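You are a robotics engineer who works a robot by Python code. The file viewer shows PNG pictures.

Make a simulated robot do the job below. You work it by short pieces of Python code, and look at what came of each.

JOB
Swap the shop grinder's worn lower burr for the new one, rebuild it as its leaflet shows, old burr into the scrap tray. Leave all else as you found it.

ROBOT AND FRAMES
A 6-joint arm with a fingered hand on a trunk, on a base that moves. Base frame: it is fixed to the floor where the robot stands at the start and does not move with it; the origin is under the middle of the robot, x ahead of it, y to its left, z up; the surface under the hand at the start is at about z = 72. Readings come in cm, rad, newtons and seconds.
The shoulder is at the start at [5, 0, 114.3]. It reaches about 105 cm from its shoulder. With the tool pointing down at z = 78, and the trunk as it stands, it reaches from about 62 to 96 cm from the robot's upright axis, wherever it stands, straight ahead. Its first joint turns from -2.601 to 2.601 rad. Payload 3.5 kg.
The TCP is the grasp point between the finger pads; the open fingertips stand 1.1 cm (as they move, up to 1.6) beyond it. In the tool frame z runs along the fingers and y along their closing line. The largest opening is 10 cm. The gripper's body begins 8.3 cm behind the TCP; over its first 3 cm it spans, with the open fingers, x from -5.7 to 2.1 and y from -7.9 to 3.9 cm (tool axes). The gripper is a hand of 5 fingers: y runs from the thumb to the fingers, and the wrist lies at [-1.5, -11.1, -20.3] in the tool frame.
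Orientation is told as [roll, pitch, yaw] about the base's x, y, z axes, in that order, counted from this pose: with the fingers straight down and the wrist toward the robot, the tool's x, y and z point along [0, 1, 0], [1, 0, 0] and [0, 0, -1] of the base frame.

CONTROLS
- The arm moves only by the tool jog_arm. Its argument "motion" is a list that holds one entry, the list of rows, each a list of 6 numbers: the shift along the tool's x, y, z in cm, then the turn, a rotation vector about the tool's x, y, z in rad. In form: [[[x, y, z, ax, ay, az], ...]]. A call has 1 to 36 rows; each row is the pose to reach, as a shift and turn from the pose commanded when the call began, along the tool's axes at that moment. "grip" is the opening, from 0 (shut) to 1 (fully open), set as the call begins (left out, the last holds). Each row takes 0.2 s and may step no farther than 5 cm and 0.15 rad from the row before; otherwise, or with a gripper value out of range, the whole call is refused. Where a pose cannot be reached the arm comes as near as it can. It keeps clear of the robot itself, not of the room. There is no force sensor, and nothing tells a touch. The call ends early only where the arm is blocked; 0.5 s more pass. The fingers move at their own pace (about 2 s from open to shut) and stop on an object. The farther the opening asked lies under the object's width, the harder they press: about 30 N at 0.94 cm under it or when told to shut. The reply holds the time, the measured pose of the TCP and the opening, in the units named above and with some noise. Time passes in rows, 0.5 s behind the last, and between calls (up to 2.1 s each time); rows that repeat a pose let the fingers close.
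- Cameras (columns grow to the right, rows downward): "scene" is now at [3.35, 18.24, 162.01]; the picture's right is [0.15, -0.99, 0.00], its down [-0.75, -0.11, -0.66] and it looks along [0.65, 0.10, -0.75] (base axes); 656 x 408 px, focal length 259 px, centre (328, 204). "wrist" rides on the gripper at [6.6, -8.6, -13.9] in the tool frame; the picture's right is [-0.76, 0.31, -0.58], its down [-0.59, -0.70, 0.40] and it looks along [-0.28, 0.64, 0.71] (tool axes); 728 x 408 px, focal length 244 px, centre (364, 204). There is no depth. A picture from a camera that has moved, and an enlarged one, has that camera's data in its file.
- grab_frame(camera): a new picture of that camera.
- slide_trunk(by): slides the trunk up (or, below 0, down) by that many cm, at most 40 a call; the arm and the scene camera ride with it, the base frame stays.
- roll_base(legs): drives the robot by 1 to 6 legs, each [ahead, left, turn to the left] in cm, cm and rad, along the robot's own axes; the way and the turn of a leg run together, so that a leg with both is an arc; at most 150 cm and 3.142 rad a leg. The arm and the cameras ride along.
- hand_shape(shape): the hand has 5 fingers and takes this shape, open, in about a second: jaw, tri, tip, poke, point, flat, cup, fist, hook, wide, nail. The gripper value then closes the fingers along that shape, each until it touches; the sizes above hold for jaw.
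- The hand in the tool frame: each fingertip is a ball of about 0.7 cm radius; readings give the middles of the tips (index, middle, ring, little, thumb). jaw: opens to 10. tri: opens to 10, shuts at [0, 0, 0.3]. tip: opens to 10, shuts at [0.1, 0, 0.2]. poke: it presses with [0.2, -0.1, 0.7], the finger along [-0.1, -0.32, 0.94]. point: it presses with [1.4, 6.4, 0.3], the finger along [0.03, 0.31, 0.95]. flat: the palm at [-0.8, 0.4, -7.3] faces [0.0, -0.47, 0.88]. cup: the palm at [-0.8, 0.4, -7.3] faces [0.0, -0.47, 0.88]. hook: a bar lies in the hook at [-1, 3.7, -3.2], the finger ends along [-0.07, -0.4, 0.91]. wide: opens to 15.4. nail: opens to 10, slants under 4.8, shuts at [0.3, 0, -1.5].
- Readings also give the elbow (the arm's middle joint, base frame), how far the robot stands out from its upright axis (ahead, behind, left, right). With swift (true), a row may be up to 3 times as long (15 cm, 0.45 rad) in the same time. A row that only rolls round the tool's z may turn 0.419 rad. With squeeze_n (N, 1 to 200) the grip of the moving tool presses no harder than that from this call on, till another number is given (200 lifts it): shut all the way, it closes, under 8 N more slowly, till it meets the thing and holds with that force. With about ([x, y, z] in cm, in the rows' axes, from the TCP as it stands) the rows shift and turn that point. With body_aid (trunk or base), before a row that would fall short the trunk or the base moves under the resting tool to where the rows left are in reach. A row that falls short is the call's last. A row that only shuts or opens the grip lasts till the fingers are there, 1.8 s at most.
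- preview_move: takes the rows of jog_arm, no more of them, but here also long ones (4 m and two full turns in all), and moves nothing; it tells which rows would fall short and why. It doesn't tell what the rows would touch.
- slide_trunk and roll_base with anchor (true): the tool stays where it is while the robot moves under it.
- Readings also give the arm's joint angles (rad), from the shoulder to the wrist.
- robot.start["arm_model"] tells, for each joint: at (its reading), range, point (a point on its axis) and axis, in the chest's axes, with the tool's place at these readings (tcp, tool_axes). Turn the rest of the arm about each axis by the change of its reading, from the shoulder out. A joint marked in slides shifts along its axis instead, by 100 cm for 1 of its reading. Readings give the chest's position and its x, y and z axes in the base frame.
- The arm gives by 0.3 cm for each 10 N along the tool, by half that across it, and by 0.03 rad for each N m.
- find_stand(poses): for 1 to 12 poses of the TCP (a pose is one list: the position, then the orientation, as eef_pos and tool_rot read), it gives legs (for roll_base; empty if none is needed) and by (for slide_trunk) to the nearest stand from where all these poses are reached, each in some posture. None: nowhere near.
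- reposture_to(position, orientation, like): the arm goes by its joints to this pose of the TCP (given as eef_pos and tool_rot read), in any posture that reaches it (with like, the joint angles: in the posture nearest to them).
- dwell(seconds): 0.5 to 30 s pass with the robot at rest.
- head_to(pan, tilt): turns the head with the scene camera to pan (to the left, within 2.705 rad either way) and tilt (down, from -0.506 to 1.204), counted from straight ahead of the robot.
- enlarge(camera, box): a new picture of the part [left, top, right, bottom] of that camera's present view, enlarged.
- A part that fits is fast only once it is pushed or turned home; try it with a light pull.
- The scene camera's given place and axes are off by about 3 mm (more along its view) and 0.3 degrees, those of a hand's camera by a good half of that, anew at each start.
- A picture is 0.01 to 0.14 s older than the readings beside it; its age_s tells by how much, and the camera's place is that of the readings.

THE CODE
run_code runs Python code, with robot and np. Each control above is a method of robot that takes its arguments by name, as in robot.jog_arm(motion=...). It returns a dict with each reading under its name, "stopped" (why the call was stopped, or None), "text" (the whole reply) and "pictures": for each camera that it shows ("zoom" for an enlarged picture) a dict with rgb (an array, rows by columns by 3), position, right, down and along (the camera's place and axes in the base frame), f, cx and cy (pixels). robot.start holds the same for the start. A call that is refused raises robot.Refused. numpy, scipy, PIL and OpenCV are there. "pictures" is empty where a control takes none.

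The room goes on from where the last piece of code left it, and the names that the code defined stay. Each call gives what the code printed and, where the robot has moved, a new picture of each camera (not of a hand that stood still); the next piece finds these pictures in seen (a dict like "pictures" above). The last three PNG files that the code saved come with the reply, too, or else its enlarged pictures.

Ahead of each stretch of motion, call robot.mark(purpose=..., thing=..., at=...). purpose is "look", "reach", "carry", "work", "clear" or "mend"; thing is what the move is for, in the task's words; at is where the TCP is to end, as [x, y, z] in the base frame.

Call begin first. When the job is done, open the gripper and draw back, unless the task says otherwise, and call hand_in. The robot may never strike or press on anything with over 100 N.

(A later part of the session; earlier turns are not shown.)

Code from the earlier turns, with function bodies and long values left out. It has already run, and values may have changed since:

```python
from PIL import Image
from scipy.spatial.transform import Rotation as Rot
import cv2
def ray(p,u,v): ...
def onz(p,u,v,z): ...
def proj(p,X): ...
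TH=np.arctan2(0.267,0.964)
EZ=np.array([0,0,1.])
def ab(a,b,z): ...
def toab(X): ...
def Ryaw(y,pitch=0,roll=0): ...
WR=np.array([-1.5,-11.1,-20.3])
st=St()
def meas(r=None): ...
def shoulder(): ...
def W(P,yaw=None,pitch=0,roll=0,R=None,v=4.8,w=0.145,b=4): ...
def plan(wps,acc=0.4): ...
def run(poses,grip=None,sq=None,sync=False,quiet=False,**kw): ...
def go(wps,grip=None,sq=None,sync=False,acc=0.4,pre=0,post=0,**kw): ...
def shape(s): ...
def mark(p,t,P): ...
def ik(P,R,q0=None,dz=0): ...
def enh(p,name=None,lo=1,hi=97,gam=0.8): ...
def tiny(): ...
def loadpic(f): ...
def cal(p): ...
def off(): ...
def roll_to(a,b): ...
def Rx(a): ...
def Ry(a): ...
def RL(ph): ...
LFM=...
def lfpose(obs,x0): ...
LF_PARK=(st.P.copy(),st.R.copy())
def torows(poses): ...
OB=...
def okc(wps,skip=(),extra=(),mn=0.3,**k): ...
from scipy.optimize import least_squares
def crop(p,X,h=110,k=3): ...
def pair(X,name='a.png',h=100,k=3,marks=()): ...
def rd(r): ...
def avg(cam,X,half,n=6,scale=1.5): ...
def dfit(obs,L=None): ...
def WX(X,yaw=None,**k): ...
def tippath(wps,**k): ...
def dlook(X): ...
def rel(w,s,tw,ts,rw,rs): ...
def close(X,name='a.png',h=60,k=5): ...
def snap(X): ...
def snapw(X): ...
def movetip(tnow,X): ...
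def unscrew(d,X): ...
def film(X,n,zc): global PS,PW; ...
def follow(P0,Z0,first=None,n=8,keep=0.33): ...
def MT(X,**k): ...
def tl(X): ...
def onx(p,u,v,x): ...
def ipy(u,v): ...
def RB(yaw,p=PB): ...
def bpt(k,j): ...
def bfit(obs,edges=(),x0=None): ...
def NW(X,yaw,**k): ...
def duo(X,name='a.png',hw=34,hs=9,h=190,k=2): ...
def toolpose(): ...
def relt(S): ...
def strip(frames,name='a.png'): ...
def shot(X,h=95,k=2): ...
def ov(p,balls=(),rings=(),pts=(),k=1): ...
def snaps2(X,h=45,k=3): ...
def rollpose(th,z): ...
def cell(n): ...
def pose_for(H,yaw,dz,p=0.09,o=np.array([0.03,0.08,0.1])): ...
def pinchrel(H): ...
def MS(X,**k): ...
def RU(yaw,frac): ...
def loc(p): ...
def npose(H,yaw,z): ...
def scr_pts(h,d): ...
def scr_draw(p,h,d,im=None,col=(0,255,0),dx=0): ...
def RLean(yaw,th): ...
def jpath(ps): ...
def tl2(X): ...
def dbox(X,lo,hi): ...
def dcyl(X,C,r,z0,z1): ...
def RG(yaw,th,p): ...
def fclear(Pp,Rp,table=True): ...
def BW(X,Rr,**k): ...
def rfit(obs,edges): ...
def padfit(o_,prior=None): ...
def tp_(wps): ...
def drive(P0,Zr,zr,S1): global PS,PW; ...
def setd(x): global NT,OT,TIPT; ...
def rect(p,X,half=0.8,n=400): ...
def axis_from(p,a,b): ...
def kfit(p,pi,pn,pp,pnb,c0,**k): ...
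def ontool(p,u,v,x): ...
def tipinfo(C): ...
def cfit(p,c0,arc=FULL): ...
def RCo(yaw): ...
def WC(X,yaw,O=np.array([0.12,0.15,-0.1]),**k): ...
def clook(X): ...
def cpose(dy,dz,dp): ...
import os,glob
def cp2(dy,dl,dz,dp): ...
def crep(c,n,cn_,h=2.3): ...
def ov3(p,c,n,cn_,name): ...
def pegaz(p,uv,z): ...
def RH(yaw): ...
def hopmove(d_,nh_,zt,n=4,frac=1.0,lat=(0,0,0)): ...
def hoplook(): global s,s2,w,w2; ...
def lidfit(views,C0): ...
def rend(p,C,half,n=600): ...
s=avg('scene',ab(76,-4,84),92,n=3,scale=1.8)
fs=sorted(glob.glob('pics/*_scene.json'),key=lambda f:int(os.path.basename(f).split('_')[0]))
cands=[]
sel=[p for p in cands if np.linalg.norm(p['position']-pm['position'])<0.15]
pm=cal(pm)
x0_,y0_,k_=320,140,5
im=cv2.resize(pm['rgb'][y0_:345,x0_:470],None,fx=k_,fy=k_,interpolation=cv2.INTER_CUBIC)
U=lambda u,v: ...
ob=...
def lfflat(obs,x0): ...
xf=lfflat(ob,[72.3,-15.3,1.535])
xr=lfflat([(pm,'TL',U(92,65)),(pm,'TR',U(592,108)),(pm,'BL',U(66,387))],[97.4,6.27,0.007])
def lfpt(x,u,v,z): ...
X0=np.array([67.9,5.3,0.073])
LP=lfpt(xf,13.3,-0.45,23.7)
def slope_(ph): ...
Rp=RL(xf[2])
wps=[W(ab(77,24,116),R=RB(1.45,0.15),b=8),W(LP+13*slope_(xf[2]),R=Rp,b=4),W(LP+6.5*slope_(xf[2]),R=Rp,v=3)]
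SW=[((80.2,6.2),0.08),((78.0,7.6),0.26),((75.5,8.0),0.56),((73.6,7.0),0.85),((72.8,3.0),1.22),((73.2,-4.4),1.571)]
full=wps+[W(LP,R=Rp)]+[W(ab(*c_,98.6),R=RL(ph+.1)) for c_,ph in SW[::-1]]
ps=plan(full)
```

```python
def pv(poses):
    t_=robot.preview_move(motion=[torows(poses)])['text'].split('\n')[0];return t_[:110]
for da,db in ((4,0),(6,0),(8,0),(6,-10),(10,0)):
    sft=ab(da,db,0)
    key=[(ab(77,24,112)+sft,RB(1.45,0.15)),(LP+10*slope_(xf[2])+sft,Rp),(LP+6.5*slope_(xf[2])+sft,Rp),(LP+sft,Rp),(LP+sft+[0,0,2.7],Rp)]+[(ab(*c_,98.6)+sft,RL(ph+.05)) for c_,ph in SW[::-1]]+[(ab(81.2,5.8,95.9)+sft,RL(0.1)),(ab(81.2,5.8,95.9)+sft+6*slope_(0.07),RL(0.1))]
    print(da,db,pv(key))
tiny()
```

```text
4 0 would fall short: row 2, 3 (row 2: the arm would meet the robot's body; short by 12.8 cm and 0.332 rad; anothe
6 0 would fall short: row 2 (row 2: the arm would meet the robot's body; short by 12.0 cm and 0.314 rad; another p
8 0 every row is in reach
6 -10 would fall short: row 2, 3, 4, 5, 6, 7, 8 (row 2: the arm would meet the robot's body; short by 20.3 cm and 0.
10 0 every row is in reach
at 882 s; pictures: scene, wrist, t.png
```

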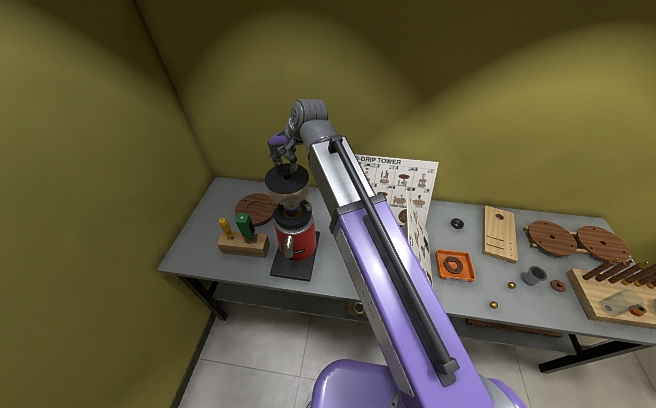

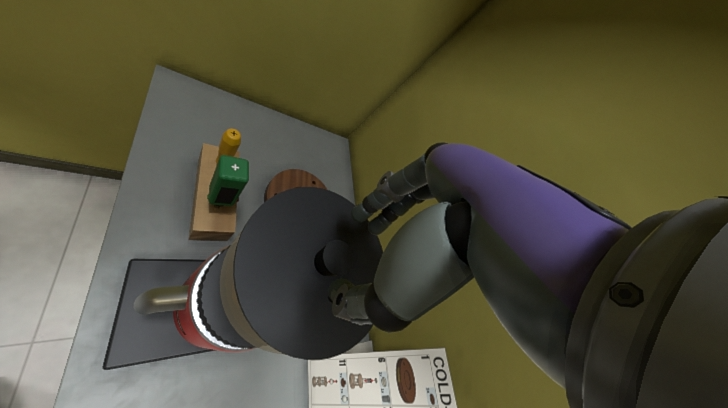

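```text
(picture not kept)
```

```python
HV=LP+6.5*slope_(xf[2])
mark('mend','grinder leaflet',HV)
roll_to(9.5,0.3)
wps=[W(ab(71,24,114),R=RB(1.5,0.2),b=8),W(LP+11*slope_(xf[2]),R=Rp,b=4),W(HV,R=Rp,v=3)]
good=okc(wps,skip=['hopper']);print(good,[np.round(toab(P),0).tolist() for P,R in plan(wps)])
if good:
    go(wps);shape('jaw')
    w=cal(robot.grab_frame(camera='wrist')['pictures']['wrist']);enh(w,'a.png',hi=99.5,gam=.8)
    s=avg('scene',ab(73,-4,84),80,n=3,scale=1.8);enh(s,'b.png',hi=99.5,gam=.9)
```

```text
t 883.0 stopped None pos [56.12, 57.05, 117.68] ab [ 69.312  40.    117.68 ] rot [-0.059, 0.001, 1.298] gap 4.53 
 q [-0.546, 1.864, 0.0, 0.126, 0.253, -1.264, -0.504] chest [8.83, 2.92, 120.62] robot [8.6, 2.47, 0.266]
clear: [(('tips', 'leafF'), 2.2, 12), (('thMCP', 'leafF'), 7.9, 12), (('little', 'leafF'), 8.6, 12)]
rows 12 L 57.3..60.4 bend 1.28..1.60 el 0.07..0.29
would fall short: row 7, 8, 9, 10, 11, 12 (row 7: the arm would meet the robot's body; short by 4.8 cm and 0.105 rad; another posture of the arm reaches the last pose; with body_aid the robot looks for a place from which the rows are in reach)
False [[69.0, 39.0, 117.0], [70.0, 36.0, 117.0], [70.0, 32.0, 116.0], [71.0, 28.0, 115.0], [71.0, 23.0, 113.0], [72.0, 19.0, 112.0], [72.0, 15.0, 110.0], [73.0, 10.0, 108.0], [73.0, 6.0, 106.0], [73.0, 3.0, 104.0], [73.0, 2.0, 102.0], [73.0, 1.0, 102.0]]
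at 883 s; pictures: scene, wrist, t.png
```

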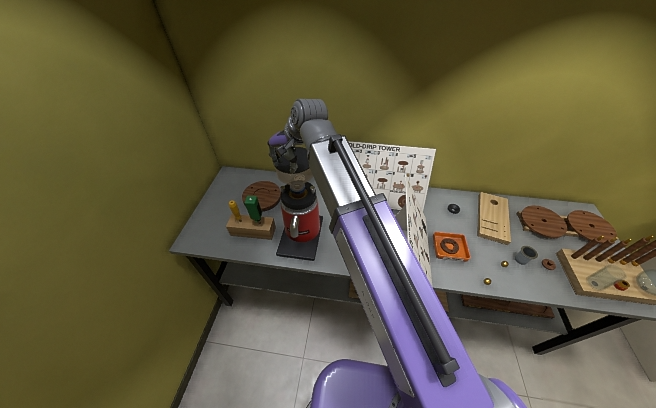

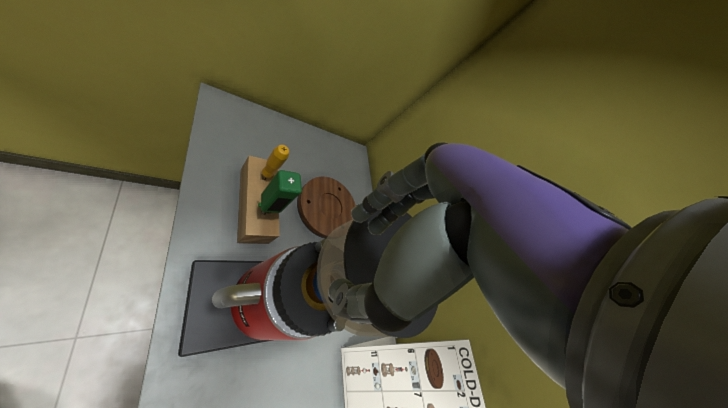

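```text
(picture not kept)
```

```python
opts={}
opts['a']=[W(ab(71,24,113),R=RB(1.35,0.05),b=8),W(ab(73,10,104),R=Ryaw(TH+1.4)@Rx(0.3)@Ry(-0.17),b=5),W(HV,R=Rp,v=3)]
opts['b']=[W(ab(71,24,113),R=Ryaw(1.4)@Rx(0.1)@Ry(-0.1),b=8),W(ab(73,9,104),R=Ryaw(TH+1.5)@Rx(0.4)@Ry(-0.25),b=5),W(HV,R=Rp,v=3)]
for k_,wps in opts.items():
    ps=plan(wps);print(k_,len(ps),pv(ps));
    q=None;o=[]
    for P,R in ps: q=ik(P,R,q);o.append(np.round(q[4:],2).tolist())
    print(o)
print(pv([(HV,Rp)]),pv([(LP,Rp)]),ik(HV,Rp),ik(LP,Rp))
print(robot.start['arm_model']['joints'] if 'joints' in robot.start['arm_model'] else robot.start['arm_model']);tiny()
```

```text
a 13 every row is in reach
[[0.26, -1.27, -0.52], [0.29, -1.29, -0.57], [0.34, -1.32, -0.64], [0.38, -1.35, -0.72], [0.41, -1.39, -0.83], [0.4, -1.43, -0.95], [0.38, -1.45, -1.09], [0.34, -1.46, -1.25], [0.29, -1.47, -1.38], [0.25, -1.48, -1.46], [0.19, -1.49, -1.53], [0.14, -1.5, -1.59], [0.13, -1.5, -1.62]]
b 12 every row is in reach
[[0.26, -1.27, -0.53], [0.28, -1.29, -0.59], [0.31, -1.32, -0.68], [0.33, -1.36, -0.79], [0.33, -1.4, -0.93], [0.32, -1.43, -1.08], [0.28, -1.45, -1.25], [0.24, -1.45, -1.42], [0.2, -1.46, -1.52], [0.17, -1.47, -1.57], [0.14, -1.49, -1.6], [0.13, -1.5, -1.62]]
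every row is in reach every row is in reach [-0.027  1.64   0.     0.093  0.126 -1.498 -1.616] [ 0.03   1.541  0.     0.091  0.135 -1.408 -1.686]
{'at': [0.20228, 2.13279, 0.0, 0.24696, 0.12147, -1.49732, -0.17139], 'range': [[-2.56563, 2.56563], [0.66323, 2.40855], [0.0, 0.0], [0.0, 0.33161], [-2.86234, 2.86234], [-2.00713, 2.00713], [-3.00197, 3.00197]], 'point': [[4.91, -0.04, -12.96], [4.9, -0.04, 0.04], [34.72, -6.17, 19.24], [56.84, -10.72, 33.48], [56.84, -10.72, 33.48], [65.12, -12.42, 38.82], [69.04, -12.42, 33.63]], 'axis': [[0.0009, 0.0004, -1.0], [-0.201, -0.9796, -0.0006], [0.0, 0.0, 0.0], [0.8285, -0.1703, 0.5335], [0.8285, -0.1703, 0.5335], [-0.1361, -0.9853, -0.1031], [0.6026, 0.0002, -0.7981]], 'slides': [False, False, False, True, False, False, False], 'tcp': [76.26, -10.91, 18.53], 'tool_axes': [[0.0, 1.0, 0.0003], [1.0, 0.0, 0.001], [0.001, 0.0003, -1.0]]}
at 883 s; pictures: scene, wrist, t.png
```

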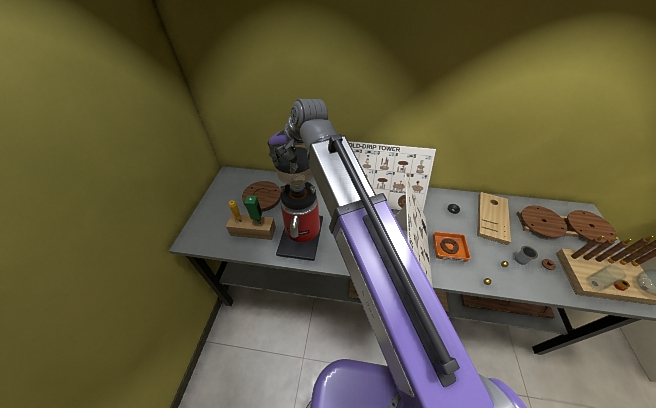

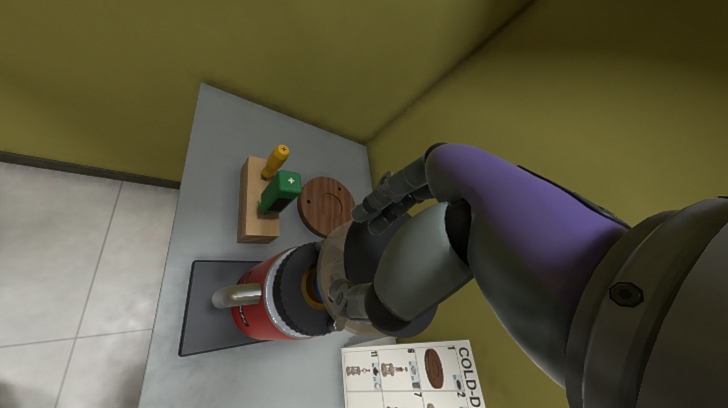

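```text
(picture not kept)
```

```python
wps=opts['b'];assert okc(wps,skip=['hopper'])
mark('mend','grinder leaflet',HV)
go(wps);shape('jaw')
w=cal(robot.grab_frame(camera='wrist')['pictures']['wrist']);Image.fromarray(cv2.resize(enh(w,hi=99.5,gam=.8)['rgb'],None,fx=1.5,fy=1.5,interpolation=cv2.INTER_CUBIC)).save('a.png')
s=avg('scene',ab(73,-4,84),80,n=3,scale=1.8);enh(s,'b.png',hi=99.5,gam=.9)
for k_,v_ in LFM.items(): print(k_,np.round(proj(w,lfpt(xf,*v_))*1.5),np.round(proj(s,lfpt(xf,*v_))))
```

```text
clear: [(('tips', 'leafF'), 2.2, 12), (('thMCP', 'leafF'), 7.9, 12), (('little', 'leafF'), 8.6, 12)]
t 886.5 n 12 stop None pos [ 70.34  21.21 101.46] rpy [-0.175, 0.52, 1.817] gap 4.5 err [ 0.112  0.261 -0.069] [ 0.001 -0.004  0.001]
t 887.4 jaw 9.9 [[0.77, 5.58, 0.03], [-1.08, 5.56, 0.39], [-2.89, 5.11, 0.28], [-4.35, 4.26, -1.56], [-0.01, -5.79, 0.33]] [70.34, 21.21, 101.46]
BL [ 88. 295.] [706. 694.]
BR [464. 511.] [668. 282.]
TL [-38. -20.] [594. 510.]
TR [682. 542.] [578.  75.]
FL [269. 145.] [465. 653.]
FR [554. 392.] [480. 256.]
at 887 s; pictures: scene, wrist, a.png, b.png
```

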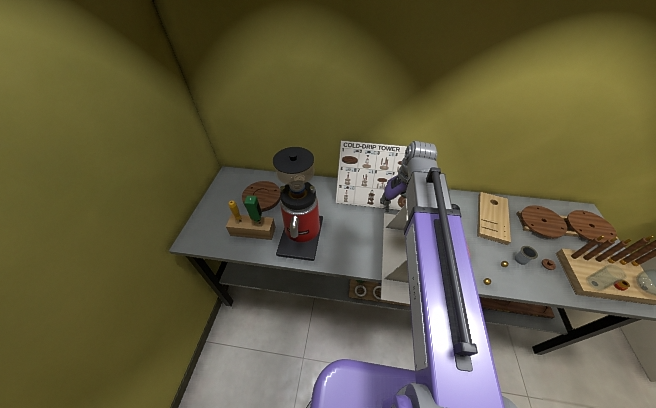

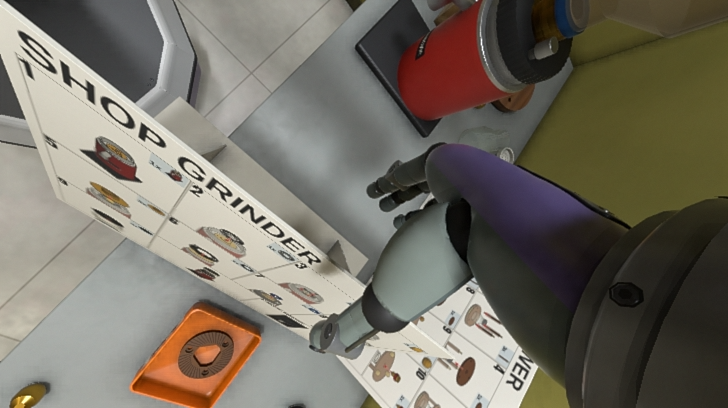

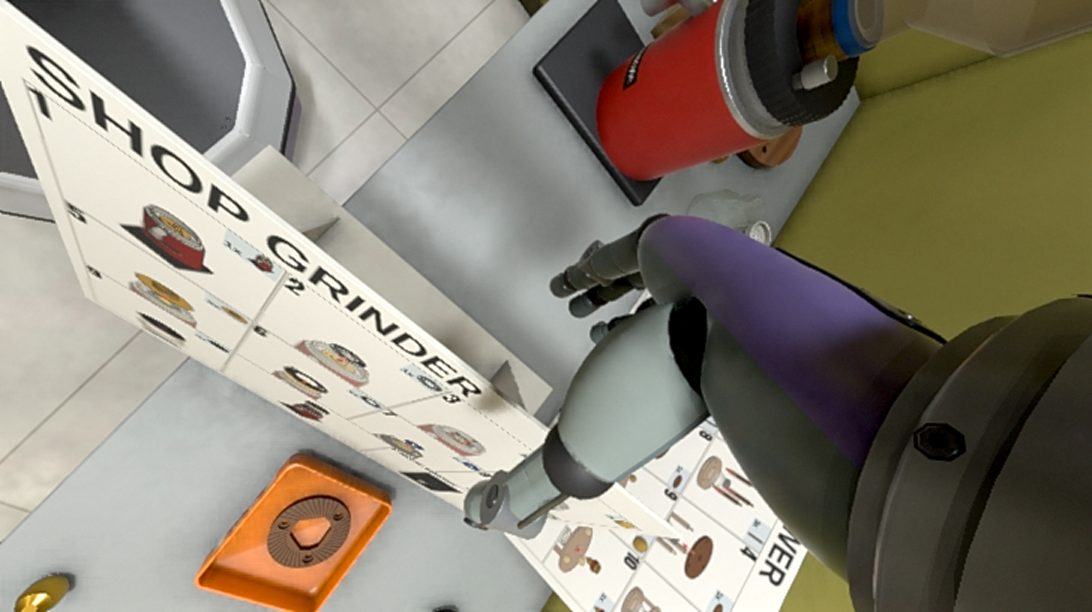

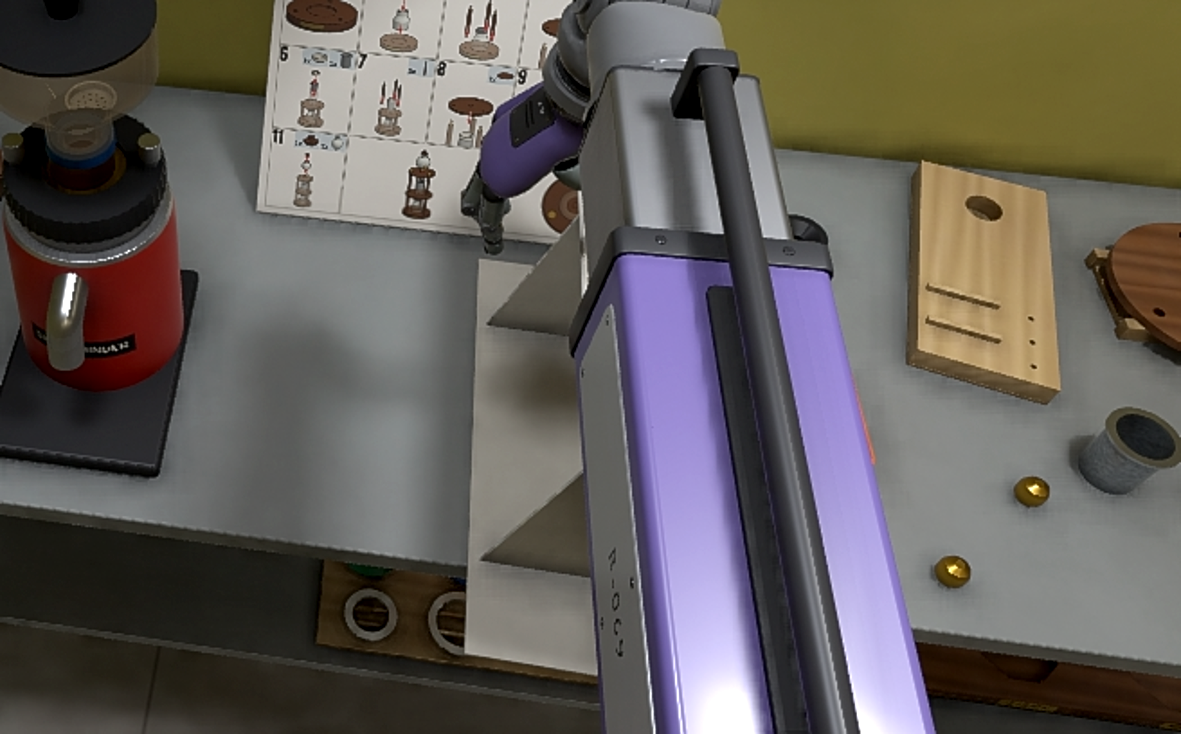

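```python
OFF=off()*0.8
mark('mend','grinder leaflet',LP)
go([W(LP-OFF,R=Rp,v=1.8)],grip=0.35,acc=.25)
run([(st.P,st.R)],grip=0,sq=200);print(st.last['fingertips'])
assert st.last['finger_gap']<0.8
go([W(st.P+[0,0,2.8],R=Rp,v=.7)],acc=.15);print(st.last['fingertips'])
def lflook(x,half=80):
    global w,s
    w=cal(robot.grab_frame(camera='wrist')['pictures']['wrist']);Image.fromarray(cv2.resize(enh(w,hi=99.5,gam=.8)['rgb'],None,fx=1.5,fy=1.5,interpolation=cv2.INTER_CUBIC)).save('a.png')
    s=avg('scene',x,half,n=2,scale=1.8);enh(s,'b.png',hi=99.5,gam=.9)
lflook(ab(73,4,84))
```

```text
t 889.2 n 6 stop None pos [70.96 17.84 95.87] rpy [-0.175, 0.52, 1.817] gap 3.77 err [ 0.025  0.251 -0.085] [ 0.001 -0.004  0.001]
t 891.1 n 1 stop None pos [70.97 17.85 95.85] rpy [-0.174, 0.52, 1.817] gap 0.42 err [ 0.035  0.261 -0.105] [ 0.001 -0.003  0.001]
[[0.61, 0.79, 0.2], [-1.15, 0.63, 0.36], [-2.84, 0.59, 0.13], [-4.32, 0.58, -1.25], [0.01, -0.88, 0.31]]
t 892.7 n 6 stop None pos [70.95 17.81 98.59] rpy [-0.174, 0.519, 1.82] gap 0.02 err [ 0.015  0.221 -0.165] [ 0.002 -0.003  0.004]
[[0.58, 0.59, 0.19], [-1.16, 0.4, 0.37], [-2.73, 0.2, -0.07], [-4.18, 0.28, -1.36], [0.13, -0.67, 0.29]]
at 893 s; pictures: scene, wrist, a.png, b.png
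```

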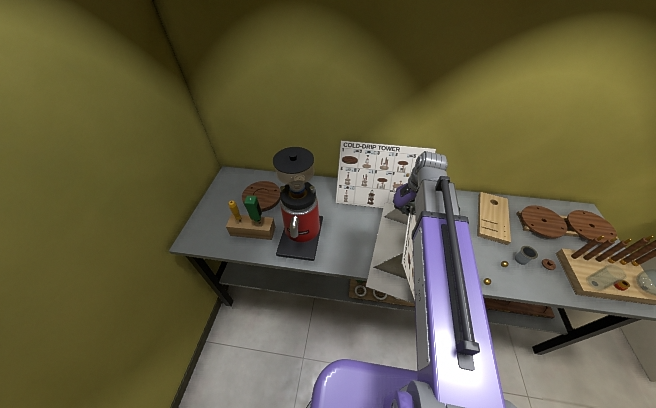

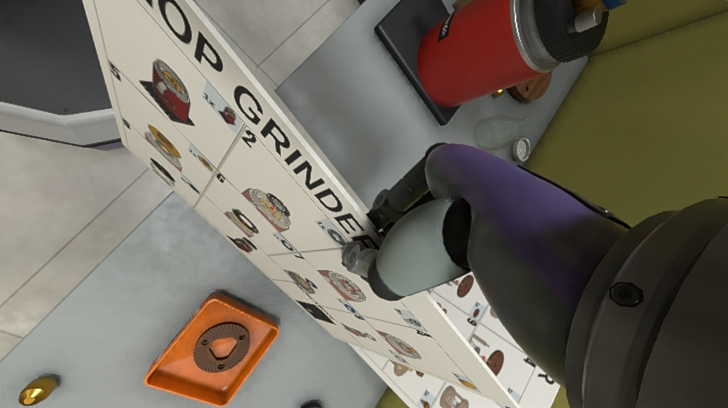

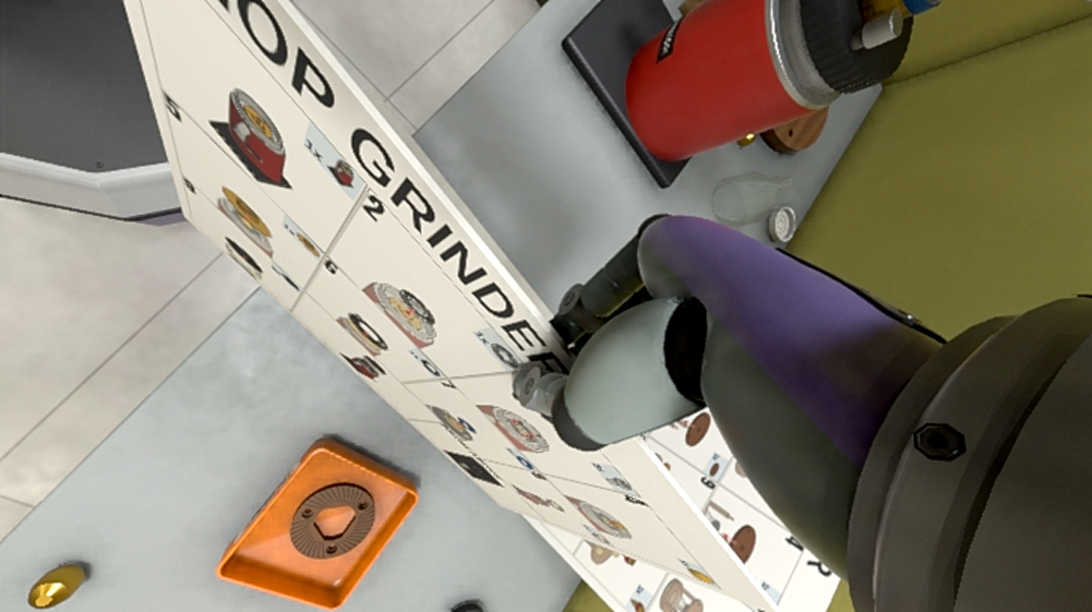

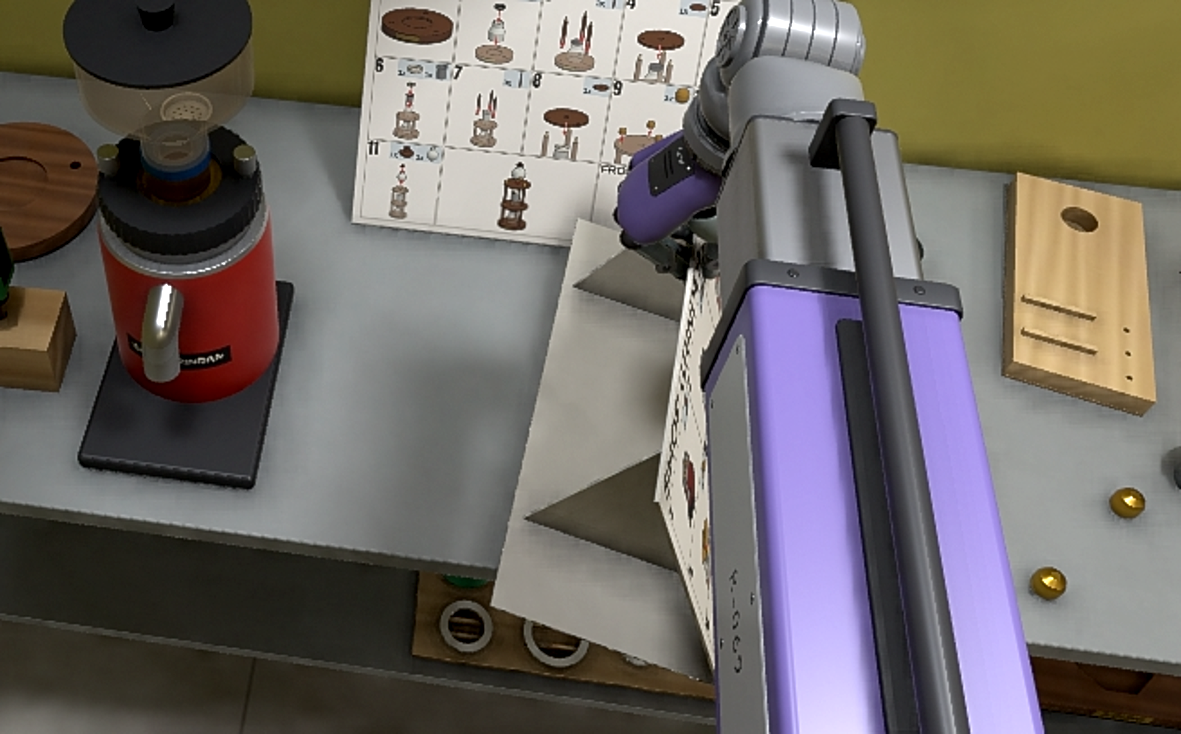

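```python
k15=lambda u,v:(u/1.5,v/1.5)
x=lfpose([(s,'FL',(491,605)),(s,'FR',(579,219)),(s,'TL',(655,500)),(w,'BL',k15(186,220)),(w,'TR',k15(778,610))],[72,-12,73,1.4,-.1,0])
def lfT(x): return ab(*x[:3]),Rot.from_euler('ZYX',[TH+x[3],x[4],x[5]]).as_matrix()
o_,Rl=lfT(x);Pc,Rc=st.P.copy(),st.R.copy()
LT={k_:Rc.T@(o_+Rl@np.array(v_)-Pc) for k_,v_ in LFM.items()}
def lfrep(ps,every=1):
    for i,(P,R) in enumerate(ps):
        if i%every and i!=len(ps)-1: continue
        K={k_:toab(P+R@v_) for k_,v_ in LT.items()};A=np.array(list(K.values()))
        e_=K['BL']-K['BR'];print(i+1,'ph %.2f'%(-np.arctan2(e_[0],e_[1])),'a %.1f..%.1f b %.1f..%.1f zmin %.1f'%(A[:,0].min(),A[:,0].max(),A[:,1].min(),A[:,1].max(),A[:,2].min()),'FL',np.round(K['FL'],1),'FR',np.round(K['FR'],1),'BR',np.round(K['BR'],1))
dph=xf[2]-x[3];print('twist',dph)
ZL=toab(Pc)[2]
SWB=[((72.6,2.0),1.2),((73.0,5.5),0.87),((74.6,6.8),0.56),((77.0,6.6),0.28),((79.0,5.8),0.073)]
wps=[W(ab(*c_,ZL),R=RL(ph+dph),v=1.6,w=.07,b=3) for c_,ph in SWB]
ps=plan(wps,.08);lfrep([(Pc,Rc)]+ps,2);print(len(ps),pv(ps[:36]));tiny()
```

```text
origin [ 73.091 -11.445  72.968] yaw,pitch,roll [ 1.429 -0.143 -0.062] res 0.13 {'BL': [52.3, -8.3, 72.0], 'BR': [93.8, -14.6, 74.5], 'TL': [52.2, 2.7, 99.8], 'TR': [93.8, -3.6, 102.3], 'FL': [54.9, 10.3, 74.8], 'FR': [96.5, 4.0, 77.4]}
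twist 0.1186613613252323
1 ph 1.42 a 52.2..96.5 b -14.6..10.3 zmin 72.0 FL [54.9 10.3 74.8] FR [96.5  4.  77.4] BR [ 93.8 -14.6  74.5]
3 ph 1.40 a 52.1..96.6 b -14.7..11.0 zmin 72.0 FL [55.2 11.  74.8] FR [96.6  3.8 77.4] BR [ 93.5 -14.7  74.5]
5 ph 1.33 a 51.6..96.7 b -14.9..13.4 zmin 72.0 FL [55.9 13.4 74.8] FR [96.7  3.4 77.4] BR [ 92.5 -14.9  74.5]
7 ph 1.22 a 51.1..96.8 b -15.1..17.0 zmin 72.0 FL [57.4 17.  74.8] FR [96.8  2.6 77.4] BR [ 90.6 -15.1  74.5]
9 ph 1.08 a 51.0..96.8 b -15.7..20.7 zmin 72.0 FL [59.7 20.7 74.8] FR [96.8  1.  77.4] BR [ 88.2 -15.7  74.5]
11 ph 0.95 a 51.5..96.5 b -16.1..23.7 zmin 72.0 FL [62.3 23.7 74.8] FR [96.5 -0.8 77.4] BR [ 85.6 -16.1  74.5]
13 ph 0.81 a 52.6..95.9 b -16.6..26.1 zmin 72.0 FL [65.4 26.1 74.8] FR [95.9 -2.8 77.4] BR [ 83.1 -16.6  74.5]
15 ph 0.67 a 54.4..95.2 b -17.1..27.6 zmin 72.0 FL [69.  27.6 74.8] FR [95.2 -5.3 77.4] BR [ 80.6 -17.1  74.5]
17 ph 0.54 a 56.7..94.2 b -17.4..28.5 zmin 72.0 FL [72.7 28.5 74.8] FR [94.2 -7.6 77.4] BR [ 78.2 -17.4  74.5]
19 ph 0.40 a 59.6..93.2 b -17.6..28.5 zmin 72.0 FL [76.8 28.5 74.8] FR [ 93.2 -10.2  77.4] BR [ 76.  -17.6  74.5]
21 ph 0.26 a 62.9..92.0 b -17.6..28.0 zmin 72.0 FL [81.  28.  74.8] FR [ 92.  -12.5  77.4] BR [ 73.9 -17.6  74.5]
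23 ph 0.15 a 65.9..90.8 b -17.5..27.4 zmin 72.0 FL [84.4 27.1 74.8] FR [ 90.8 -14.4  77.4] BR [ 72.3 -17.5  74.5]
25 ph 0.09 a 67.7..90.1 b -17.3..27.2 zmin 72.0 FL [86.4 26.4 74.8] FR [ 90.1 -15.5  77.4] BR [ 71.4 -17.3  74.5]
27 ph 0.06 a 68.4..89.8 b -17.2..27.1 zmin 72.0 FL [87.1 26.1 74.8] FR [ 89.8 -15.8  77.4] BR [ 71.1 -17.2  74.5]
26 every row is in reach
at 893 s; pictures: scene, wrist, t.png
```

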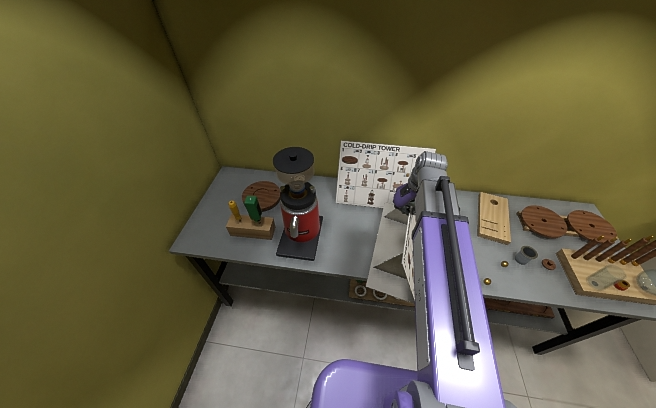

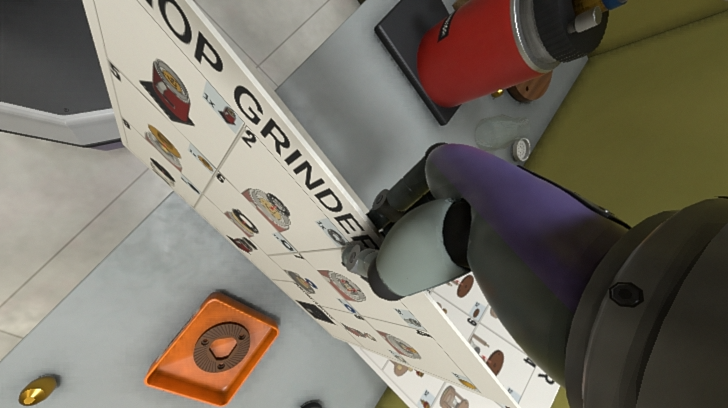

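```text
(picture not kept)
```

```python
Rrel=Rl.T@Rc;prel=Rl.T@(Pc-o_);print('pinch in leaflet',prel)
def WL(c_,ph,z=73.7,pitch=-0.143,roll=0.0,**k):
    Rl_=Rot.from_euler('ZYX',[TH+ph,pitch,roll]).as_matrix();v_=Rl_@prel
    return W(ab(*c_,z+v_[2]),R=Rl_@Rrel,**k)
Rl0=Rot.from_euler('ZYX',[TH+0.073,-0.143,0]).as_matrix();cF=toab(ab(67.9,5.3,0)+Rl0@prel)[:2];print(cF)
SWB=[((73.4,-0.6),1.38),((73.2,2.5),1.18),((73.4,5.4),0.87),((74.6,6.6),0.56),((76.4,6.3),0.28),(cF,0.073)]
wps=[WL(c_,ph,v=1.6,w=.07,b=3) for c_,ph in SWB]
ps=plan(wps,.08);lfrep(ps,3);t_=pv(ps[:36]);print(len(ps),t_)
tr=[toab(onz(w,*k15(*uv),74.5)) for uv in [(320,438),(417,487)]];print('tray left rim',tr)
if 'every' in t_ and len(ps)<=36:
    mark('mend','grinder leaflet',ps[-1][0])
    run(ps);print(st.last['fingertips'])
    lflook(ab(76,6,84))
```

```text
pinch in leaflet [12.946 -0.125 24.226]
[77.245  5.858]
1 ph 1.42 a 52.2..96.4 b -14.6..10.4 zmin 72.1 FL [54.9 10.4 74.9] FR [96.4  4.  77.3] BR [ 93.7 -14.6  74.5]
4 ph 1.35 a 50.8..95.9 b -14.0..13.4 zmin 73.8 FL [54.8 13.4 76.6] FR [95.9  4.4 76.9] BR [ 91.9 -14.   74. ]
7 ph 1.17 a 50.1..96.2 b -14.3..19.3 zmin 74.0 FL [57.4 19.3 76.8] FR [96.2  3.  76.8] BR [ 88.9 -14.3  74. ]
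10 ph 0.97 a 50.6..95.9 b -15.1..24.3 zmin 74.0 FL [61.3 24.3 76.8] FR [95.9  0.3 76.8] BR [ 85.2 -15.1  74. ]
13 ph 0.76 a 52.4..95.0 b -15.8..27.7 zmin 74.0 FL [66.1 27.7 76.8] FR [95.  -2.9 76.8] BR [ 81.4 -15.8  74. ]
16 ph 0.55 a 55.6..93.7 b -16.3..29.5 zmin 74.0 FL [71.6 29.5 76.8] FR [93.7 -6.4 76.8] BR [ 77.7 -16.3  74. ]
19 ph 0.34 a 60.0..91.9 b -16.5..29.5 zmin 74.0 FL [77.7 29.5 76.8] FR [ 91.9 -10.2  76.8] BR [ 74.2 -16.5  74. ]
22 ph 0.16 a 64.2..89.5 b -16.1..28.5 zmin 74.0 FL [82.7 28.5 76.8] FR [ 89.5 -13.1  76.8] BR [ 71.  -16.1  74. ]
25 ph 0.08 a 66.2..88.2 b -15.7..27.7 zmin 74.0 FL [84.9 27.7 76.8] FR [ 88.2 -14.2  76.8] BR [ 69.5 -15.7  74. ]
26 ph 0.07 a 66.3..88.1 b -15.7..27.7 zmin 74.0 FL [85.1 27.7 76.8] FR [ 88.1 -14.3  76.8] BR [ 69.4 -15.7  74. ]
26 every row is in reach
tray left rim [array([ 72.152, -17.343,  74.5  ]), array([ 83.366, -17.109,  74.5  ])]
t 898.4 n 26 stop None pos [72.83 26.61 99.46] rpy [-0.101, 0.511, 0.505] gap 0.02 err [-0.049  0.346 -0.064] [-0.    -0.001  0.   ]
[[0.58, 0.59, 0.19], [-0.93, 0.47, 0.39], [-2.71, 0.2, 0.11], [-4.18, 0.28, -1.36], [0.13, -0.67, 0.29]]
at 898 s; pictures: scene, wrist, a.png, b.png
```

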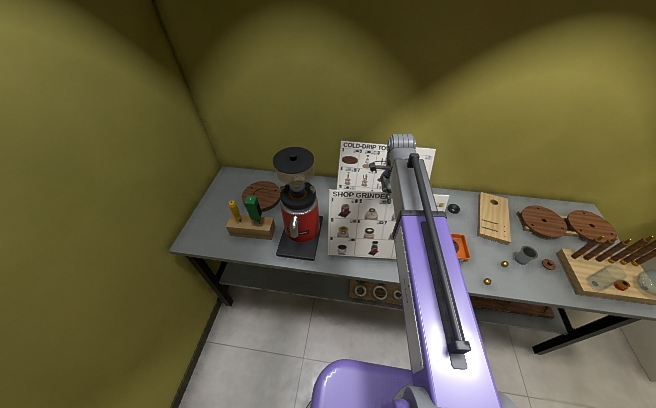

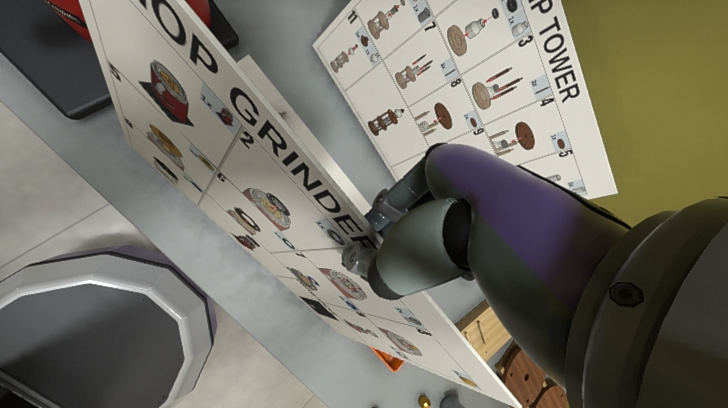

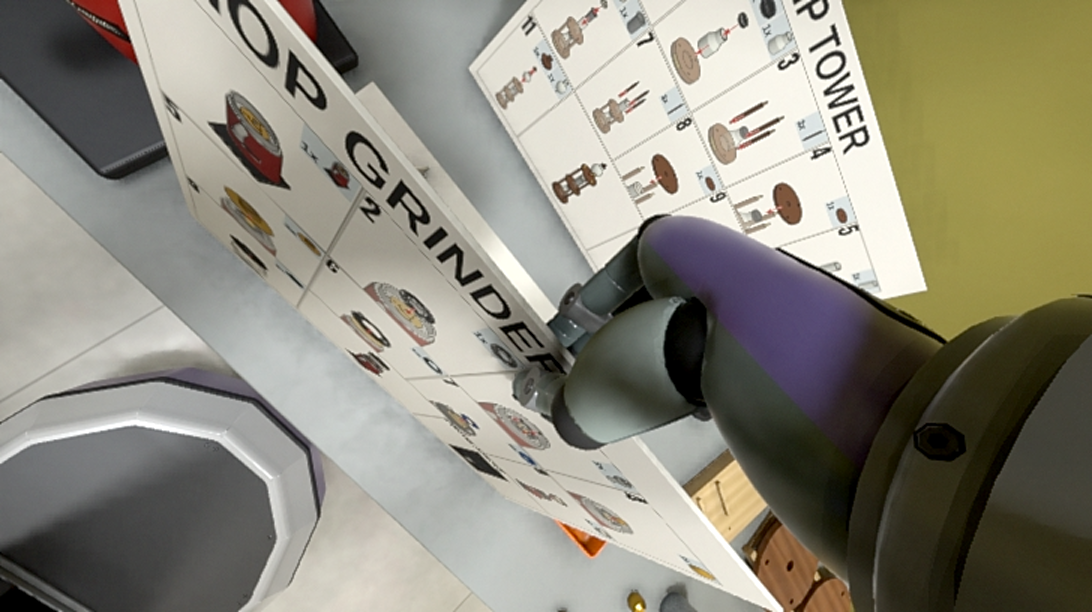

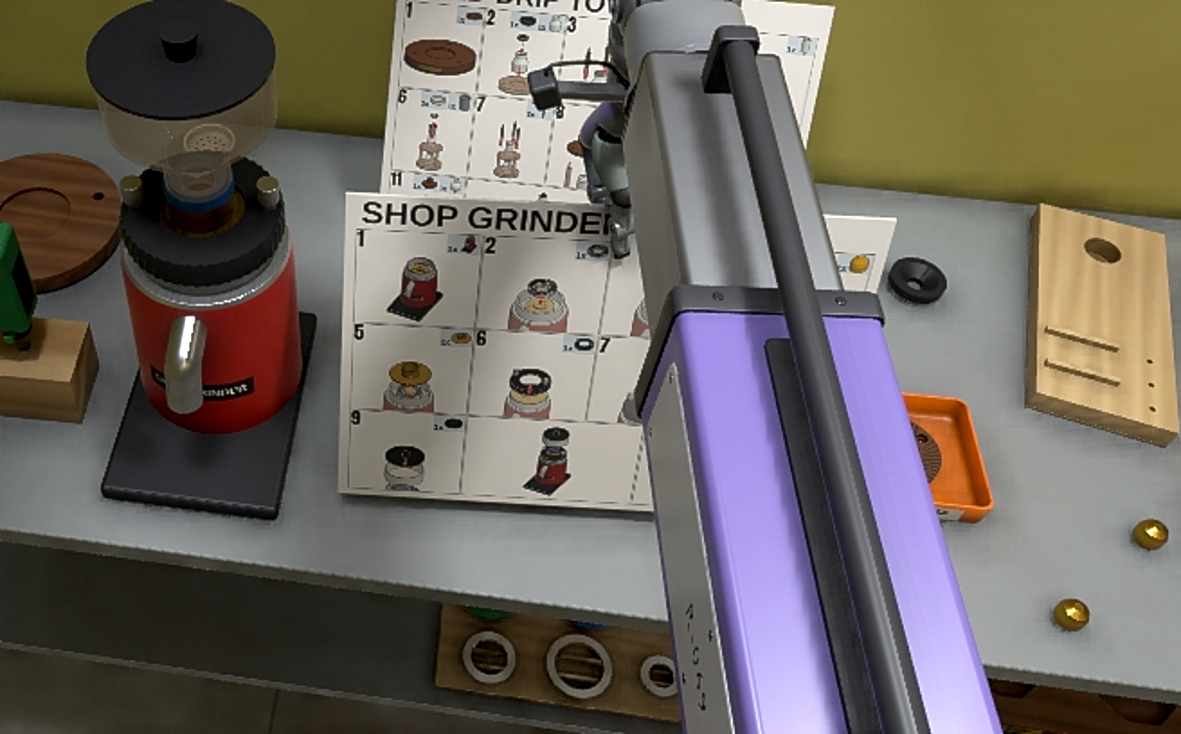

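```python
x=lfpose([(s,'TL',(346,193)),(s,'TR',(897,218)),(s,'BL',(339,492)),(w,'BL',k15(192,214)),(w,'FL',k15(373,81)),(w,'TR',k15(784,610))],[68,5,73.5,0.07,-.14,0])
print('tray right front corner now',toab(onz(s,993,509,74.5)),'rear',toab(onz(s,968,401,74.5)))
xr=lfflat([(w,'BL',k15(469,68)),(w,'TL',k15(927,291)),(s,'TR',(835,6))],[97.1,6.14,0.017]) if False else xr
print('rear leaflet',toab(onz(w,*k15(469,68),72.5)),toab(onz(s,835,6,98.5)))
sO=cal(loadpic('pics/066_scene.json'));Image.fromarray(cv2.resize(sO['rgb'][150:330,300:520],None,fx=5,fy=5,interpolation=cv2.INTER_CUBIC)).save('a.png')
for nm,X in (('tray rf',ab(*toab(onz(s,993,509,74.5)))),('tray rr',onz(s,968,401,74.5))): print(nm,(proj(sO,X)-[300,150])*5)
for k_,v_ in LFM.items(): print(k_,np.round((proj(sO,lfpt(X0,*v_))-[300,150])*5),np.round((proj(sO,lfpt([92.0,5.45,0.019],*v_))-[300,150])*5))
```

```text
origin [68.445  5.788 73.821] yaw,pitch,roll [ 0.087 -0.178 -0.   ] res 0.12 {'BL': [66.6, 26.8, 74.1], 'BR': [70.2, -15.2, 74.1], 'TL': [76.4, 27.6, 102.3], 'TR': [80.1, -14.3, 102.3], 'FL': [85.2, 28.4, 77.6], 'FR': [88.8, -13.6, 77.6]}
tray right front corner now [ 73.263 -31.016  74.5  ] rear [ 84.929 -31.081  74.5  ]
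rear leaflet [96.927 27.424 72.5  ] [112.032 -14.683  98.5  ]
tray rf [819.101 692.966]
tray rr [792.409 555.161]
BL [ 52. 680.] [105. 413.]
BR [607. 723.] [584. 466.]
TL [ 60. 319.] [126.  84.]
TR [677. 358.] [651. 130.]
FL [ 79. 470.] [134. 256.]
FR [572. 503.] [566. 299.]
at 898 s; pictures: a.png
```

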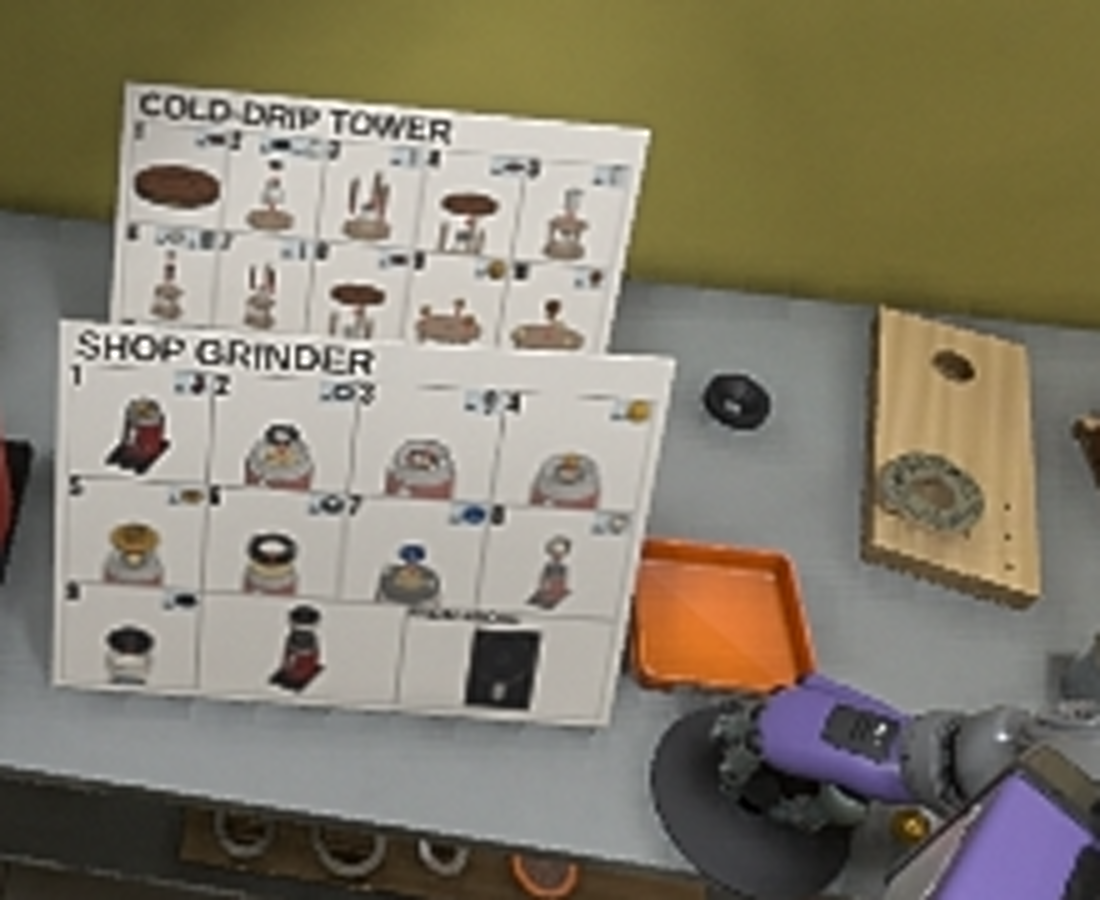

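```python
o_,Rl=lfT(x);Pm=meas()[0];OFF=Pm-st.P;prel=Rl.T@(Pm-o_);print(prel)
Rn=Rot.from_rotvec([0,0,-0.014]).as_matrix()@st.R
def pin(pitch,z=72.2): return ab(67.9,5.3,z)+Rot.from_euler('ZYX',[TH+0.073,pitch,0]).as_matrix()@prel-OFF
wps=[W(pin(-0.178,72.9),R=Rn,v=.6,b=.3),W(pin(-0.17,72.15),R=Rn,v=.5,b=.3),W(pin(-0.09,72.1),R=Rn,v=.9,b=1),W(pin(0,72.15),R=Rn,v=.9)]
ps=plan(wps,.12);print(len(ps),toab(ps[-1][0]),pv(ps+[(ps[-1][0]+6.5*slope_(0.073),Rn)]))
mark('mend','grinder leaflet',ps[-1][0])
run(ps);print(st.last['fingertips'])
lflook(ab(76,6,84))
```

```text
[13.253 -0.355 23.664]
11 [81.098  5.566 95.878] every row is in reach
t 901.0 n 11 stop None pos [76.68 27.45 95.88] rpy [-0.099, 0.515, 0.494] gap 0.02 err [0.01  0.439 0.002] [-0.     0.004  0.002]
[[0.58, 0.59, 0.19], [-0.93, 0.47, 0.39], [-2.73, 0.33, 0.09], [-4.18, 0.28, -1.36], [-0.06, -0.62, 0.31]]
at 901 s; pictures: scene, wrist, a.png, b.png
```

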